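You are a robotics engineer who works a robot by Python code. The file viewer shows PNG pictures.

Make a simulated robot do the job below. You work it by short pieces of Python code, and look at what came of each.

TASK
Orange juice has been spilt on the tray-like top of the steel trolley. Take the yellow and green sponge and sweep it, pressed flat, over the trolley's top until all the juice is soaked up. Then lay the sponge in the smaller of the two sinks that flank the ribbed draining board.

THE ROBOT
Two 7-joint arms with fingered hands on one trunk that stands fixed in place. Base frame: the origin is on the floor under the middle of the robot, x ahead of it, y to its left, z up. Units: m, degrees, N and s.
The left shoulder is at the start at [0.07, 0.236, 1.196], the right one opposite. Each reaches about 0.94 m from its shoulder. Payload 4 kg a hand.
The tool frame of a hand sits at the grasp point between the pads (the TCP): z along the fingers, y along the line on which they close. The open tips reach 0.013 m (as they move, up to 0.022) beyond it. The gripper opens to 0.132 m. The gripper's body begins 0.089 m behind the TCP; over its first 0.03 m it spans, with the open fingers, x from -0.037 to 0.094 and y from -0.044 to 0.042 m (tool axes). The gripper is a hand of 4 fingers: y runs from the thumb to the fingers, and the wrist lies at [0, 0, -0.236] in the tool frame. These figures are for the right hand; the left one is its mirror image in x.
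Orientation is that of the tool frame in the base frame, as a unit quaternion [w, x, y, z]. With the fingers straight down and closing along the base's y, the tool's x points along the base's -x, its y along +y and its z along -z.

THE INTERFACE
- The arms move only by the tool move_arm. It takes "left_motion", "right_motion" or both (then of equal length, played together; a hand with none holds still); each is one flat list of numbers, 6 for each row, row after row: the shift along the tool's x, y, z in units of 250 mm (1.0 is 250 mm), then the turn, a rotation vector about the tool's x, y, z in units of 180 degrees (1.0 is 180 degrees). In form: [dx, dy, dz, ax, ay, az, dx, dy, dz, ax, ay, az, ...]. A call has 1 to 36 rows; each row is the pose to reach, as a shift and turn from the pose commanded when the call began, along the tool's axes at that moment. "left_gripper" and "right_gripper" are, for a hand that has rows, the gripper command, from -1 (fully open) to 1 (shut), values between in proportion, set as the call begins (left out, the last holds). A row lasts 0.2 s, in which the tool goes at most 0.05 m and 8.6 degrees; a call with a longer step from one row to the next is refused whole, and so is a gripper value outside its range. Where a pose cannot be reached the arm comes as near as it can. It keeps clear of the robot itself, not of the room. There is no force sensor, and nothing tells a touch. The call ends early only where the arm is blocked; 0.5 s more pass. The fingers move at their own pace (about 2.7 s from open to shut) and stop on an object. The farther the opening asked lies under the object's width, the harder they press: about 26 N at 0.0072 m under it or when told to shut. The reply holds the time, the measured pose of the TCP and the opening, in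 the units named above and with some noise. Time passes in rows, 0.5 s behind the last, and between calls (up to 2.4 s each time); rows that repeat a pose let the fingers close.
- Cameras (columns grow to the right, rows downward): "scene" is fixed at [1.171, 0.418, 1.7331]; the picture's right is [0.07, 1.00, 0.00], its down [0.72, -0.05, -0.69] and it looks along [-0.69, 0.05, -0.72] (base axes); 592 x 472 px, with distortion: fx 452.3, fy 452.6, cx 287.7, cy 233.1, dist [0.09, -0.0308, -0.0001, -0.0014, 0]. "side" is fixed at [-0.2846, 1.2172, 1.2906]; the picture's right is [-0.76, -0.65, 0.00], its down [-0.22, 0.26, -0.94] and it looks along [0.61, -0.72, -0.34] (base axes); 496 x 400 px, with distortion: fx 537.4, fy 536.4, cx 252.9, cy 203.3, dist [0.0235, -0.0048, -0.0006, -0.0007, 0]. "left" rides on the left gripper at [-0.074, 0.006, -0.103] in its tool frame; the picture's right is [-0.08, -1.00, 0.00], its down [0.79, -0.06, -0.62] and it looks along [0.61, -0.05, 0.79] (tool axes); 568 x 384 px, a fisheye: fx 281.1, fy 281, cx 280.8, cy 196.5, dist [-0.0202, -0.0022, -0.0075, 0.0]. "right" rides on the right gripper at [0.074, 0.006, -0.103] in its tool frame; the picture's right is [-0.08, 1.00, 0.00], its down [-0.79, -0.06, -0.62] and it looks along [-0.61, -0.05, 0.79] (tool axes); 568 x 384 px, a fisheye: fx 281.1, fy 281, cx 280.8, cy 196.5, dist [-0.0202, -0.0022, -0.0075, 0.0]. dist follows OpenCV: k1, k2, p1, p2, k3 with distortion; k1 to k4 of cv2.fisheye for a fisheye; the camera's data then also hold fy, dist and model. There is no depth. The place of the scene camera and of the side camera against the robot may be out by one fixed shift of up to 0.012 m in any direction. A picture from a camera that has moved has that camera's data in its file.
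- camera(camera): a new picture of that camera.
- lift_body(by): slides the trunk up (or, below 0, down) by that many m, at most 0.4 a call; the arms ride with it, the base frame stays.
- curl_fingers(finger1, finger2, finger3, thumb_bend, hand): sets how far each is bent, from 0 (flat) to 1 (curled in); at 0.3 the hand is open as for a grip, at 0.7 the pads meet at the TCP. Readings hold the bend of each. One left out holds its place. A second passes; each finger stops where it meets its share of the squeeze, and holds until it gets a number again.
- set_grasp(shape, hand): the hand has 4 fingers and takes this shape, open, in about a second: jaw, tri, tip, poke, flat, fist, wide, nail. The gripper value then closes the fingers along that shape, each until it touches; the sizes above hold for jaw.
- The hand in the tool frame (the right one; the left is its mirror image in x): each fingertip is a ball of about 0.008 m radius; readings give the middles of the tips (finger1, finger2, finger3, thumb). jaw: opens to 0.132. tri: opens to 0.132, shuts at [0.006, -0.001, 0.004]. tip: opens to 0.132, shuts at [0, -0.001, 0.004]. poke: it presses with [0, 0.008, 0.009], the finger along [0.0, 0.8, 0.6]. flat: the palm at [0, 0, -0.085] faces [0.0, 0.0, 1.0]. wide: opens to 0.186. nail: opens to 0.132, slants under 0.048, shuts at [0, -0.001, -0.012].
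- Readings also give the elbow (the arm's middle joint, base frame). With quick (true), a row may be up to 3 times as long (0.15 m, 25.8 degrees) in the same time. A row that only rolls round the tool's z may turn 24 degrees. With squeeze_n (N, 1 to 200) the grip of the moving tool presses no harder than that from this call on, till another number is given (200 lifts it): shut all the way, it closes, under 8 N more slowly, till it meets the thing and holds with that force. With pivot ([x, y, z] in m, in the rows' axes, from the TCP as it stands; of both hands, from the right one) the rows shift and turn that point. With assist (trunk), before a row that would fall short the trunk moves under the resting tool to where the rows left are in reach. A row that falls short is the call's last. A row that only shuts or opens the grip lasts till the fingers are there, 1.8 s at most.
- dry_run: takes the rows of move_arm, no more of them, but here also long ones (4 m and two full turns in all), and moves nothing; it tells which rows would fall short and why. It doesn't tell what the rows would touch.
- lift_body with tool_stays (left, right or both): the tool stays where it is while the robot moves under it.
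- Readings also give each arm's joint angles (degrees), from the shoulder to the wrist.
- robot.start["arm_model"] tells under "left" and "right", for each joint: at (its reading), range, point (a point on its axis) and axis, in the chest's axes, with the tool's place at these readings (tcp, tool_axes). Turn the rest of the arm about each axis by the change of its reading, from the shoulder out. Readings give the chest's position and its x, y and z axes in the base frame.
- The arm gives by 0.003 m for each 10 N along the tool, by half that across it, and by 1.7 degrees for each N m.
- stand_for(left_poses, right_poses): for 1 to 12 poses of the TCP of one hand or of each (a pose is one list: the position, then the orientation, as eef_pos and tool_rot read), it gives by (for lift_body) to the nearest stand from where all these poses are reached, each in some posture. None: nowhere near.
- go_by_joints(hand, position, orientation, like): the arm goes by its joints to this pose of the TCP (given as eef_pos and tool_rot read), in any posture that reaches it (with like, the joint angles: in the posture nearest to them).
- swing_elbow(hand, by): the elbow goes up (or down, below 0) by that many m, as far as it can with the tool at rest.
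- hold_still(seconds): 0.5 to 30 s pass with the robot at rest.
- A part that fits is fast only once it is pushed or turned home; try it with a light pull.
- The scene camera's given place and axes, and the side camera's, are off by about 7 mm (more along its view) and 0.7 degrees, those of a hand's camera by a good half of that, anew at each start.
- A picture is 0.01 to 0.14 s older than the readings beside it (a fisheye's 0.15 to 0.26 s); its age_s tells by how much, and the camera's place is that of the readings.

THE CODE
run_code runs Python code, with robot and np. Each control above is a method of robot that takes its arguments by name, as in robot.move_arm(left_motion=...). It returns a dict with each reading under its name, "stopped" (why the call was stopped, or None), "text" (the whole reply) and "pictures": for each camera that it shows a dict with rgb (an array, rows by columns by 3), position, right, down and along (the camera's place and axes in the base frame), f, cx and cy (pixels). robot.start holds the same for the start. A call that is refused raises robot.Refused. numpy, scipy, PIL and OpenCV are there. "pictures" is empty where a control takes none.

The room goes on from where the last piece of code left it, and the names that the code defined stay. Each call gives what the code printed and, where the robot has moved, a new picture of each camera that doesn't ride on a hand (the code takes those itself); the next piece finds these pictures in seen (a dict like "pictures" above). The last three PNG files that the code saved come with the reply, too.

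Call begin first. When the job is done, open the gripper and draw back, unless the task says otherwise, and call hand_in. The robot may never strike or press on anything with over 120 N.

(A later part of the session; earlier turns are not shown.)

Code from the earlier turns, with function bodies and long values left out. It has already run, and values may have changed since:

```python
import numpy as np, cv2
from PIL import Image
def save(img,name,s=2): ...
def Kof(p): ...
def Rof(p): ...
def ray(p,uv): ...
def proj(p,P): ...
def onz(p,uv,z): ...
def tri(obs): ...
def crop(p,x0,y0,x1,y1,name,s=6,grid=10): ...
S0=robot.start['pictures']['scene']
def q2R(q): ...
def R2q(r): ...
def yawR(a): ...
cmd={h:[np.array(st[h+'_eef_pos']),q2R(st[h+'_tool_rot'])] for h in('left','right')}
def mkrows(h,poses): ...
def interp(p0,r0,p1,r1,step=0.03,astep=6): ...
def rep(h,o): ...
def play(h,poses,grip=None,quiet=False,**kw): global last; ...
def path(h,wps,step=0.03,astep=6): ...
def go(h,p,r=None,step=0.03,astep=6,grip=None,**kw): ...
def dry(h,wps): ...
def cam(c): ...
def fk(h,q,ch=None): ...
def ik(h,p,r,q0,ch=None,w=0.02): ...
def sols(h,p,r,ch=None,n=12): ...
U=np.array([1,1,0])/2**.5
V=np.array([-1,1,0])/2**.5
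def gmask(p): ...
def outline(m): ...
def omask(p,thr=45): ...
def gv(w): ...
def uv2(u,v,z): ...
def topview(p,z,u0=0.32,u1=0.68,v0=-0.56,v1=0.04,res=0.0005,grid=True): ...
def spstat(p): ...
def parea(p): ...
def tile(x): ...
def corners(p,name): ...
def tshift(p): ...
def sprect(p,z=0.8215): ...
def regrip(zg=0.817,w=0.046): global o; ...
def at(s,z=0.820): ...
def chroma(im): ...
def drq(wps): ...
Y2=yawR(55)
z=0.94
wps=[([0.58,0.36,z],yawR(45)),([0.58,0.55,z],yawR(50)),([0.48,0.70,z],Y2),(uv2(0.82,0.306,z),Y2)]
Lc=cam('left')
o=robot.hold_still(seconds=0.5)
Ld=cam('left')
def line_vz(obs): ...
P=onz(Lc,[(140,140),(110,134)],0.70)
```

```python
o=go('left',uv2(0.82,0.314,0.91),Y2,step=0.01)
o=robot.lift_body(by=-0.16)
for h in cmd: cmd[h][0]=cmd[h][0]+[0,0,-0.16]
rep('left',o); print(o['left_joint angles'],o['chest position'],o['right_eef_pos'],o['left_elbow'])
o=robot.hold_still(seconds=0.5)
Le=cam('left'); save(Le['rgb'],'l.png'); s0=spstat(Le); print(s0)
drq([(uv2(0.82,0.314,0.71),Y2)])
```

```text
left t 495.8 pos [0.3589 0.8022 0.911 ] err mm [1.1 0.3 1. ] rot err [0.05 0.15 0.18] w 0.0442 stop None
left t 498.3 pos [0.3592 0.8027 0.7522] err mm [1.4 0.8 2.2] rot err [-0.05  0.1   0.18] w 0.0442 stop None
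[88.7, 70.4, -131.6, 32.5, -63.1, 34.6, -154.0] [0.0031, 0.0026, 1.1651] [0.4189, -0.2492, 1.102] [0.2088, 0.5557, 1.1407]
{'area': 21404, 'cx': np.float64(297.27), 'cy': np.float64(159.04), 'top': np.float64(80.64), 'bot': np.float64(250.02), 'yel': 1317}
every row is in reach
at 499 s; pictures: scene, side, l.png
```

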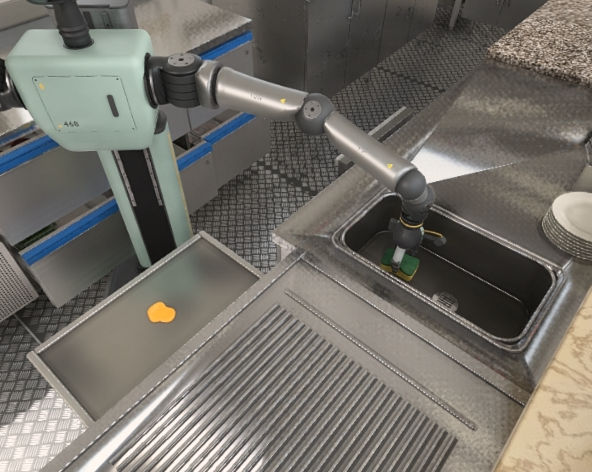

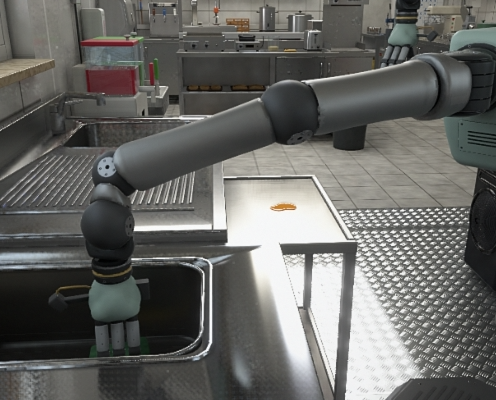

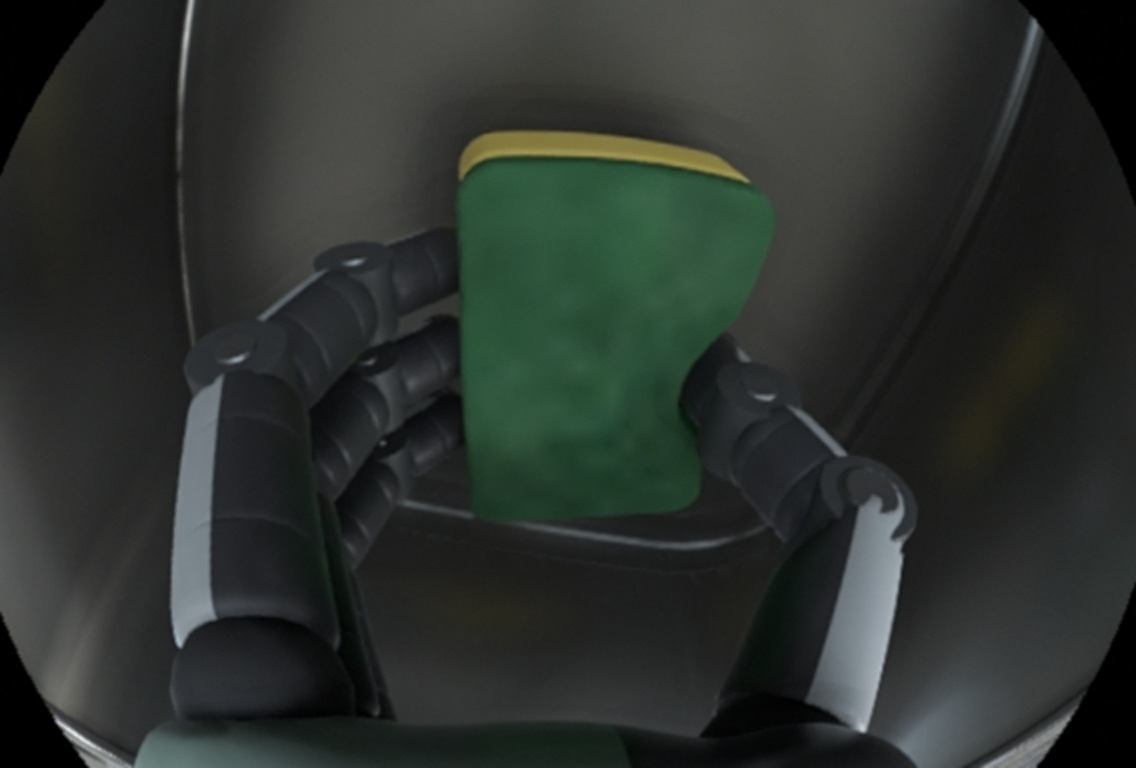

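```python
def edge(p):
    im=p['rgb'].astype(float)[60:110,260:320].mean(1); d=(im[:,0]-im[:,1])/(im[:,0]+im[:,1]); g=-np.diff(d); k=np.argmax(g); w=g[k-2:k+3].clip(0)
    return round(60+(np.arange(k-2,k+3)*w).sum()/w.sum(),2)
e0=edge(Le); print(e0)
print('floor edge +v',line_vz([(Lc,[(85.5,3),(81,60),(82,100)]),(Ld,[(177.5,3),(169,55),(164,100)]),(Le,[(95.5,3),(90,60),(91,110)])]))
for z in (0.735,0.729,0.725,0.722,0.719,0.716,0.713,0.710,0.707):
    o=go('left',uv2(0.82,0.314,z),Y2,step=0.004,quiet=True)
    o=robot.hold_still(seconds=0.5)
    p=cam('left'); e=edge(p); print(z,round((o['left_eef_pos'][2]-z)*1000,1),e)
    if e-e0>1.0: break
save(p['rgb'],'l.png')
```

```text
78.67
floor edge +v (array([0.454 , 0.6882]), array([ 0.0012,  0.0005, -0.0005,  0.0001, -0.0001,  0.0002, -0.0005,
       -0.0003, -0.0007]))
0.735 3.1 78.25
0.729 1.9 78.51
0.725 3.1 78.49
0.722 1.5 78.21
0.719 1.5 77.66
0.716 0.9 78.82
0.713 1.8 80.17
at 507 s; pictures: scene, side, l.png
```

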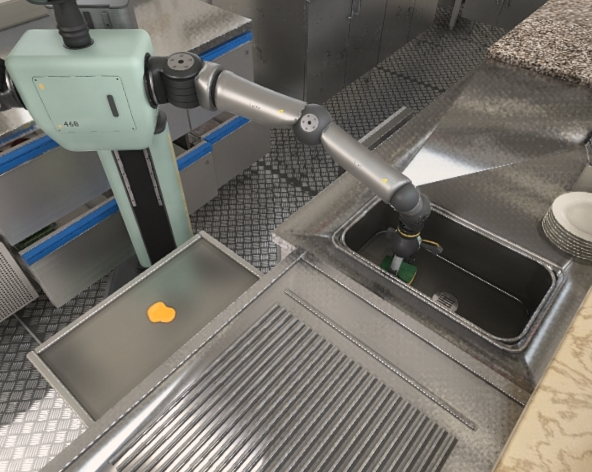

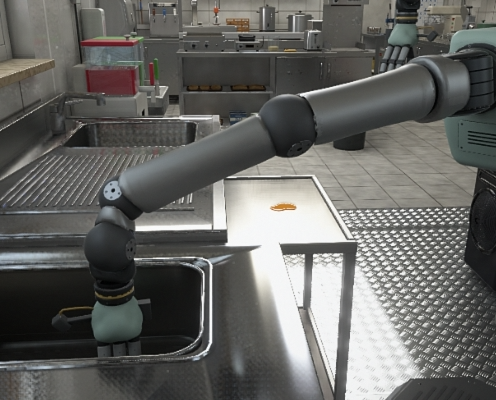

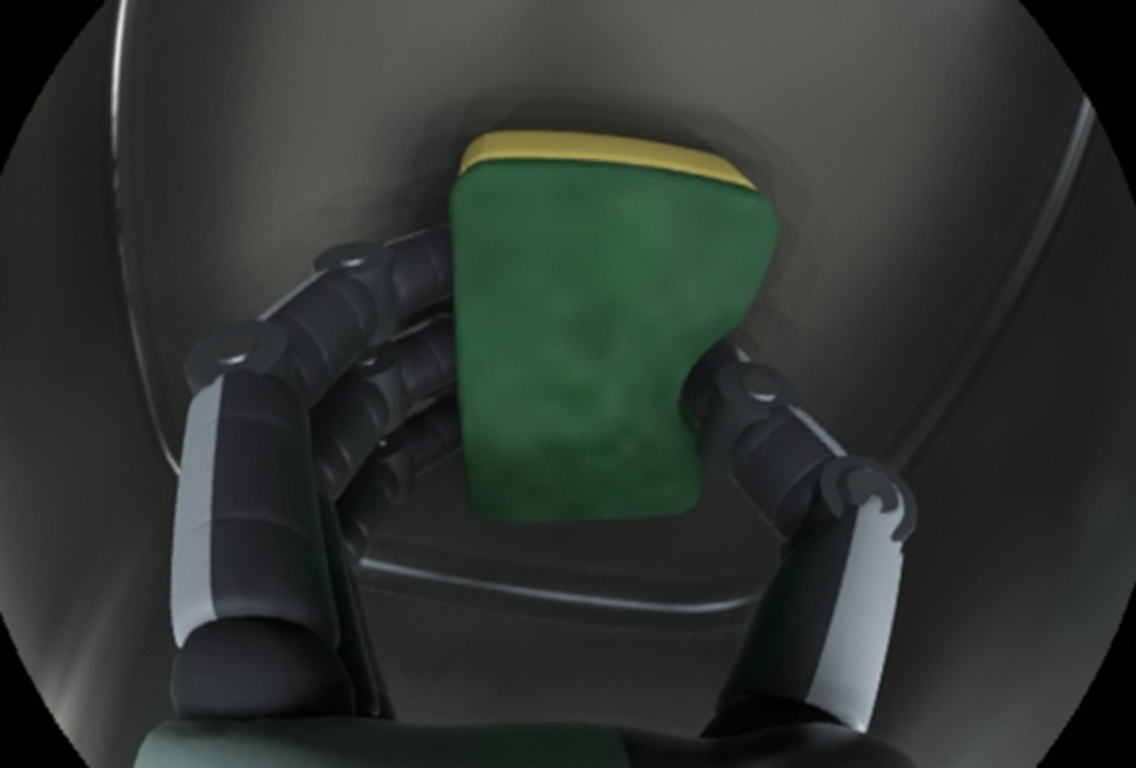

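```python
o=play('left',[tuple(cmd['left'])]*7,grip=gv(0.10))
o=robot.hold_still(seconds=0.5)
o=go('left',uv2(0.82,0.314,0.77),Y2,step=0.008)
p=cam('left'); save(p['rgb'],'l0.png')
o=robot.lift_body(by=0.20)
for h in cmd: cmd[h][0]=cmd[h][0]+[0,0,0.20]
rep('left',o)
o=play('left',[tuple(cmd['left'])]*4,grip=-1)
o=robot.hold_still(seconds=0.5)
p=cam('left'); save(p['rgb'],'l.png'); print(o['left_joint angles'],o['trunk travel left (down, up)'])
```

```text
left t 509.4 pos [0.3586 0.8016 0.7145] err mm [ 0.8 -0.3  1.5] rot err [-0.05  0.1   0.13] w 0.0979 stop None
left t 511.8 pos [0.3582 0.8033 0.7712] err mm [0.4 1.4 1.2] rot err [0.1  0.05 0.13] w 0.0979 stop None
left t 514.8 pos [0.3602 0.8026 0.9702] err mm [2.4 0.7 0.2] rot err [0.05 0.15 0.03] w 0.0979 stop None
left t 517.3 pos [0.3586 0.8024 0.9713] err mm [0.8 0.5 1.3] rot err [0.05 0.15 0.28] w 0.1317 stop None
[94.8, 72.1, -132.5, 34.4, -67.6, 31.3, -156.6] [-0.844, 0.096]
at 518 s; pictures: scene, side, l0.png, l.png
```

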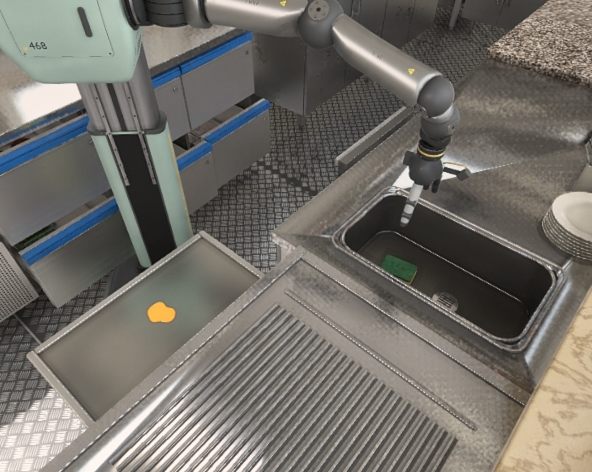

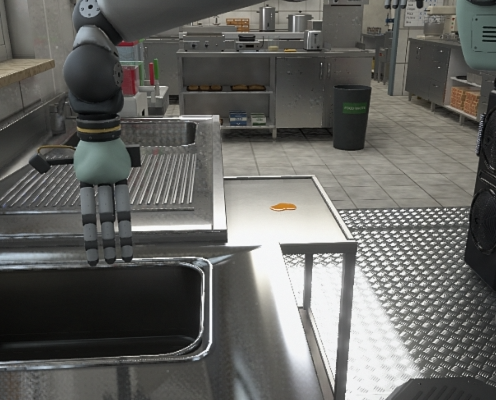

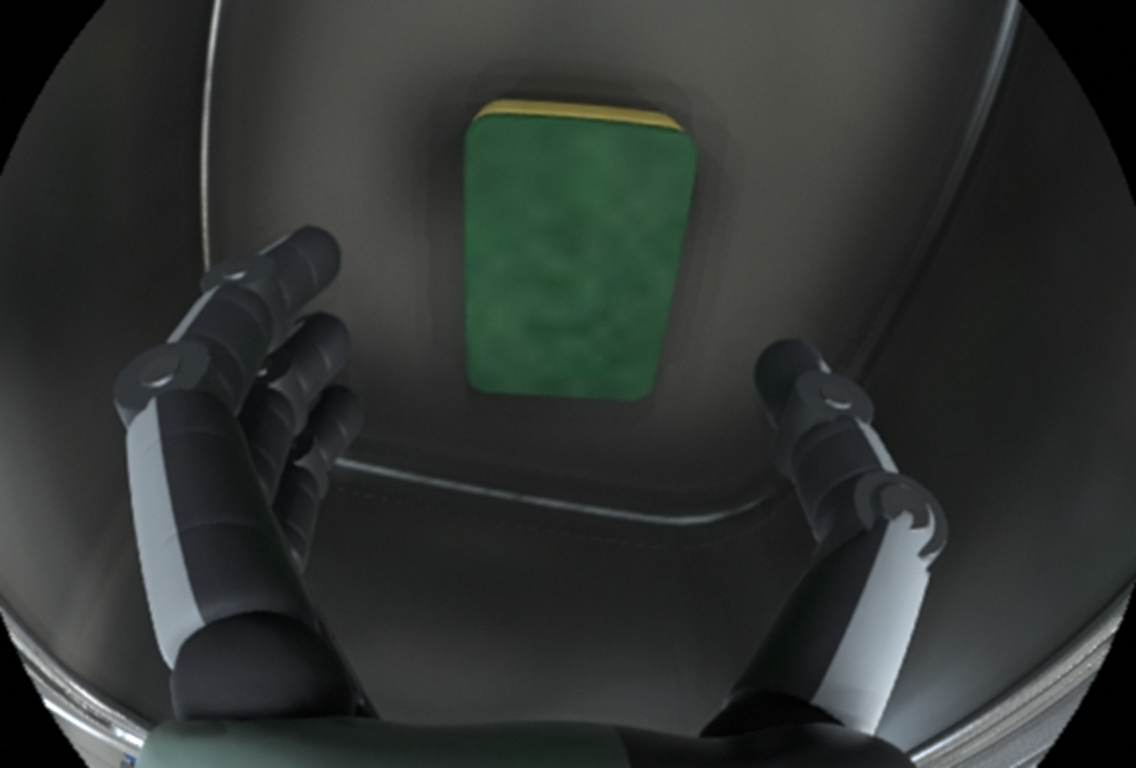

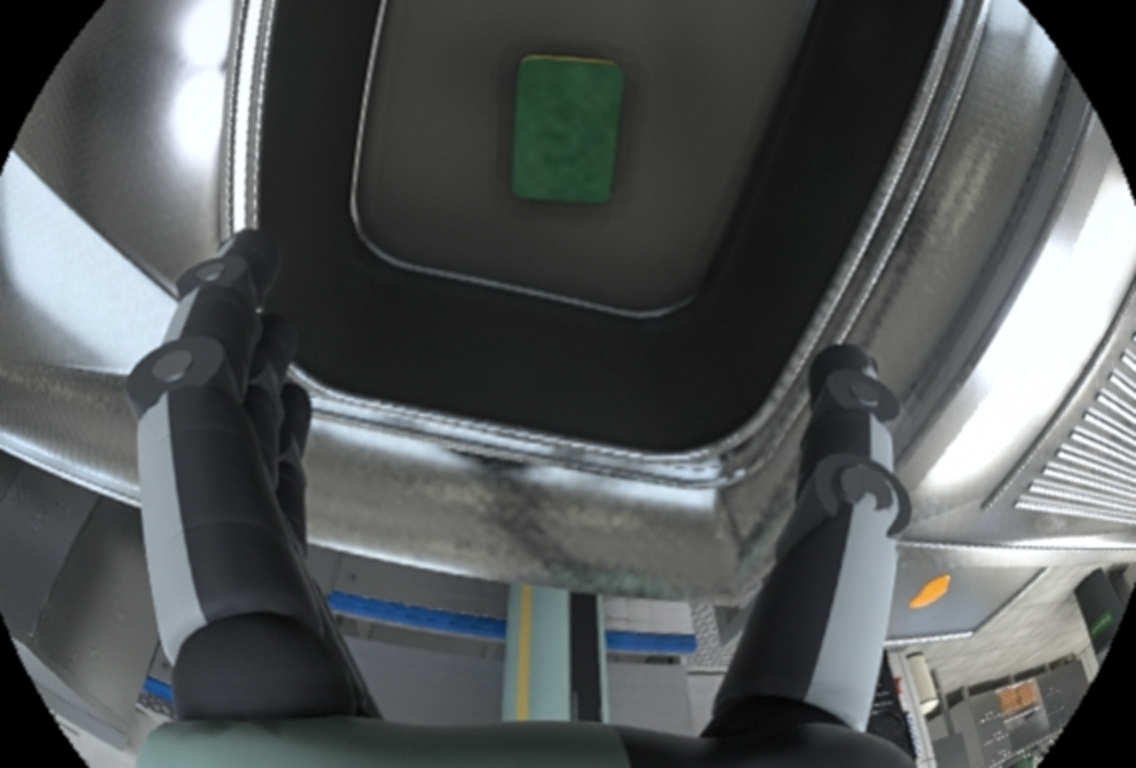

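```python
wps=[([0.48,0.68,1.0],Y2),([0.55,0.50,1.05],yawR(50))]
d=robot.dry_run(left_motion=mkrows('left',[(np.array(w[0]),w[1]) for w in wps])); print(d['text'].split('\n')[0])
if 'every row' in d['text']:
    o=play('left',path('left',wps,step=0.025))
o=robot.hold_still(seconds=1)
S=cam('scene'); print(parea(S),tshift(S))
Image.fromarray(np.hstack([S0['rgb'],S['rgb']])).save('a.png')
```

```text
every row is in reach
left t 522.0 pos [0.5493 0.4993 1.0536] err mm [-0.7 -0.7  3.6] rot err [ 0.06  0.15 -0.2 ] w 0.1317 stop None
(402, array([250., 182.,  77.])) {'dv_far': np.float64(-0.5), 'dv_near': np.float64(-0.5), 'du_far': np.float64(-0.5), 'du_mid': np.float64(-0.5)}
at 523 s; pictures: scene, side, a.png
```

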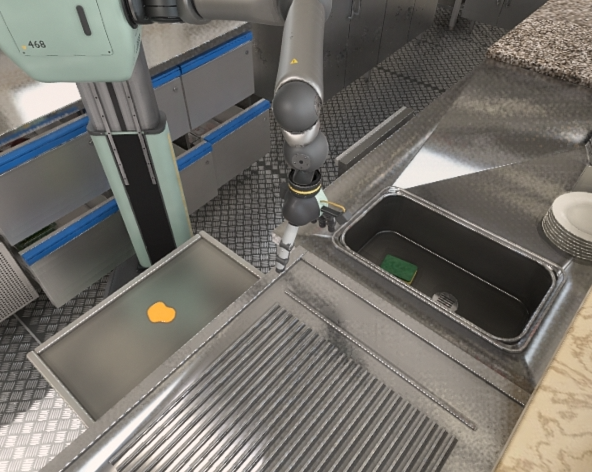

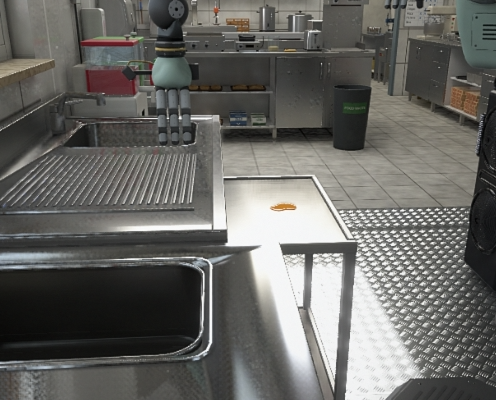

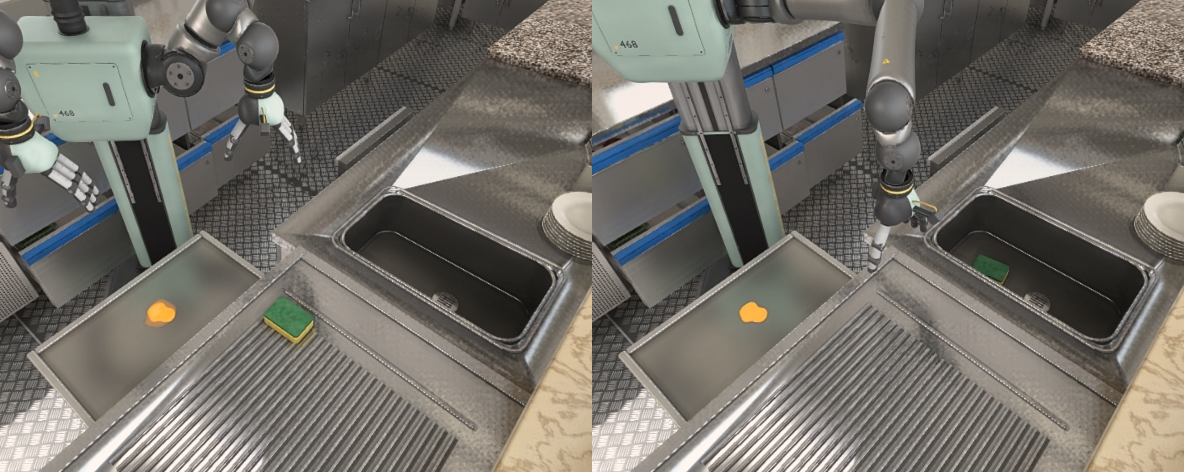

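Request:
hand_in()

```text
Handed in.
```

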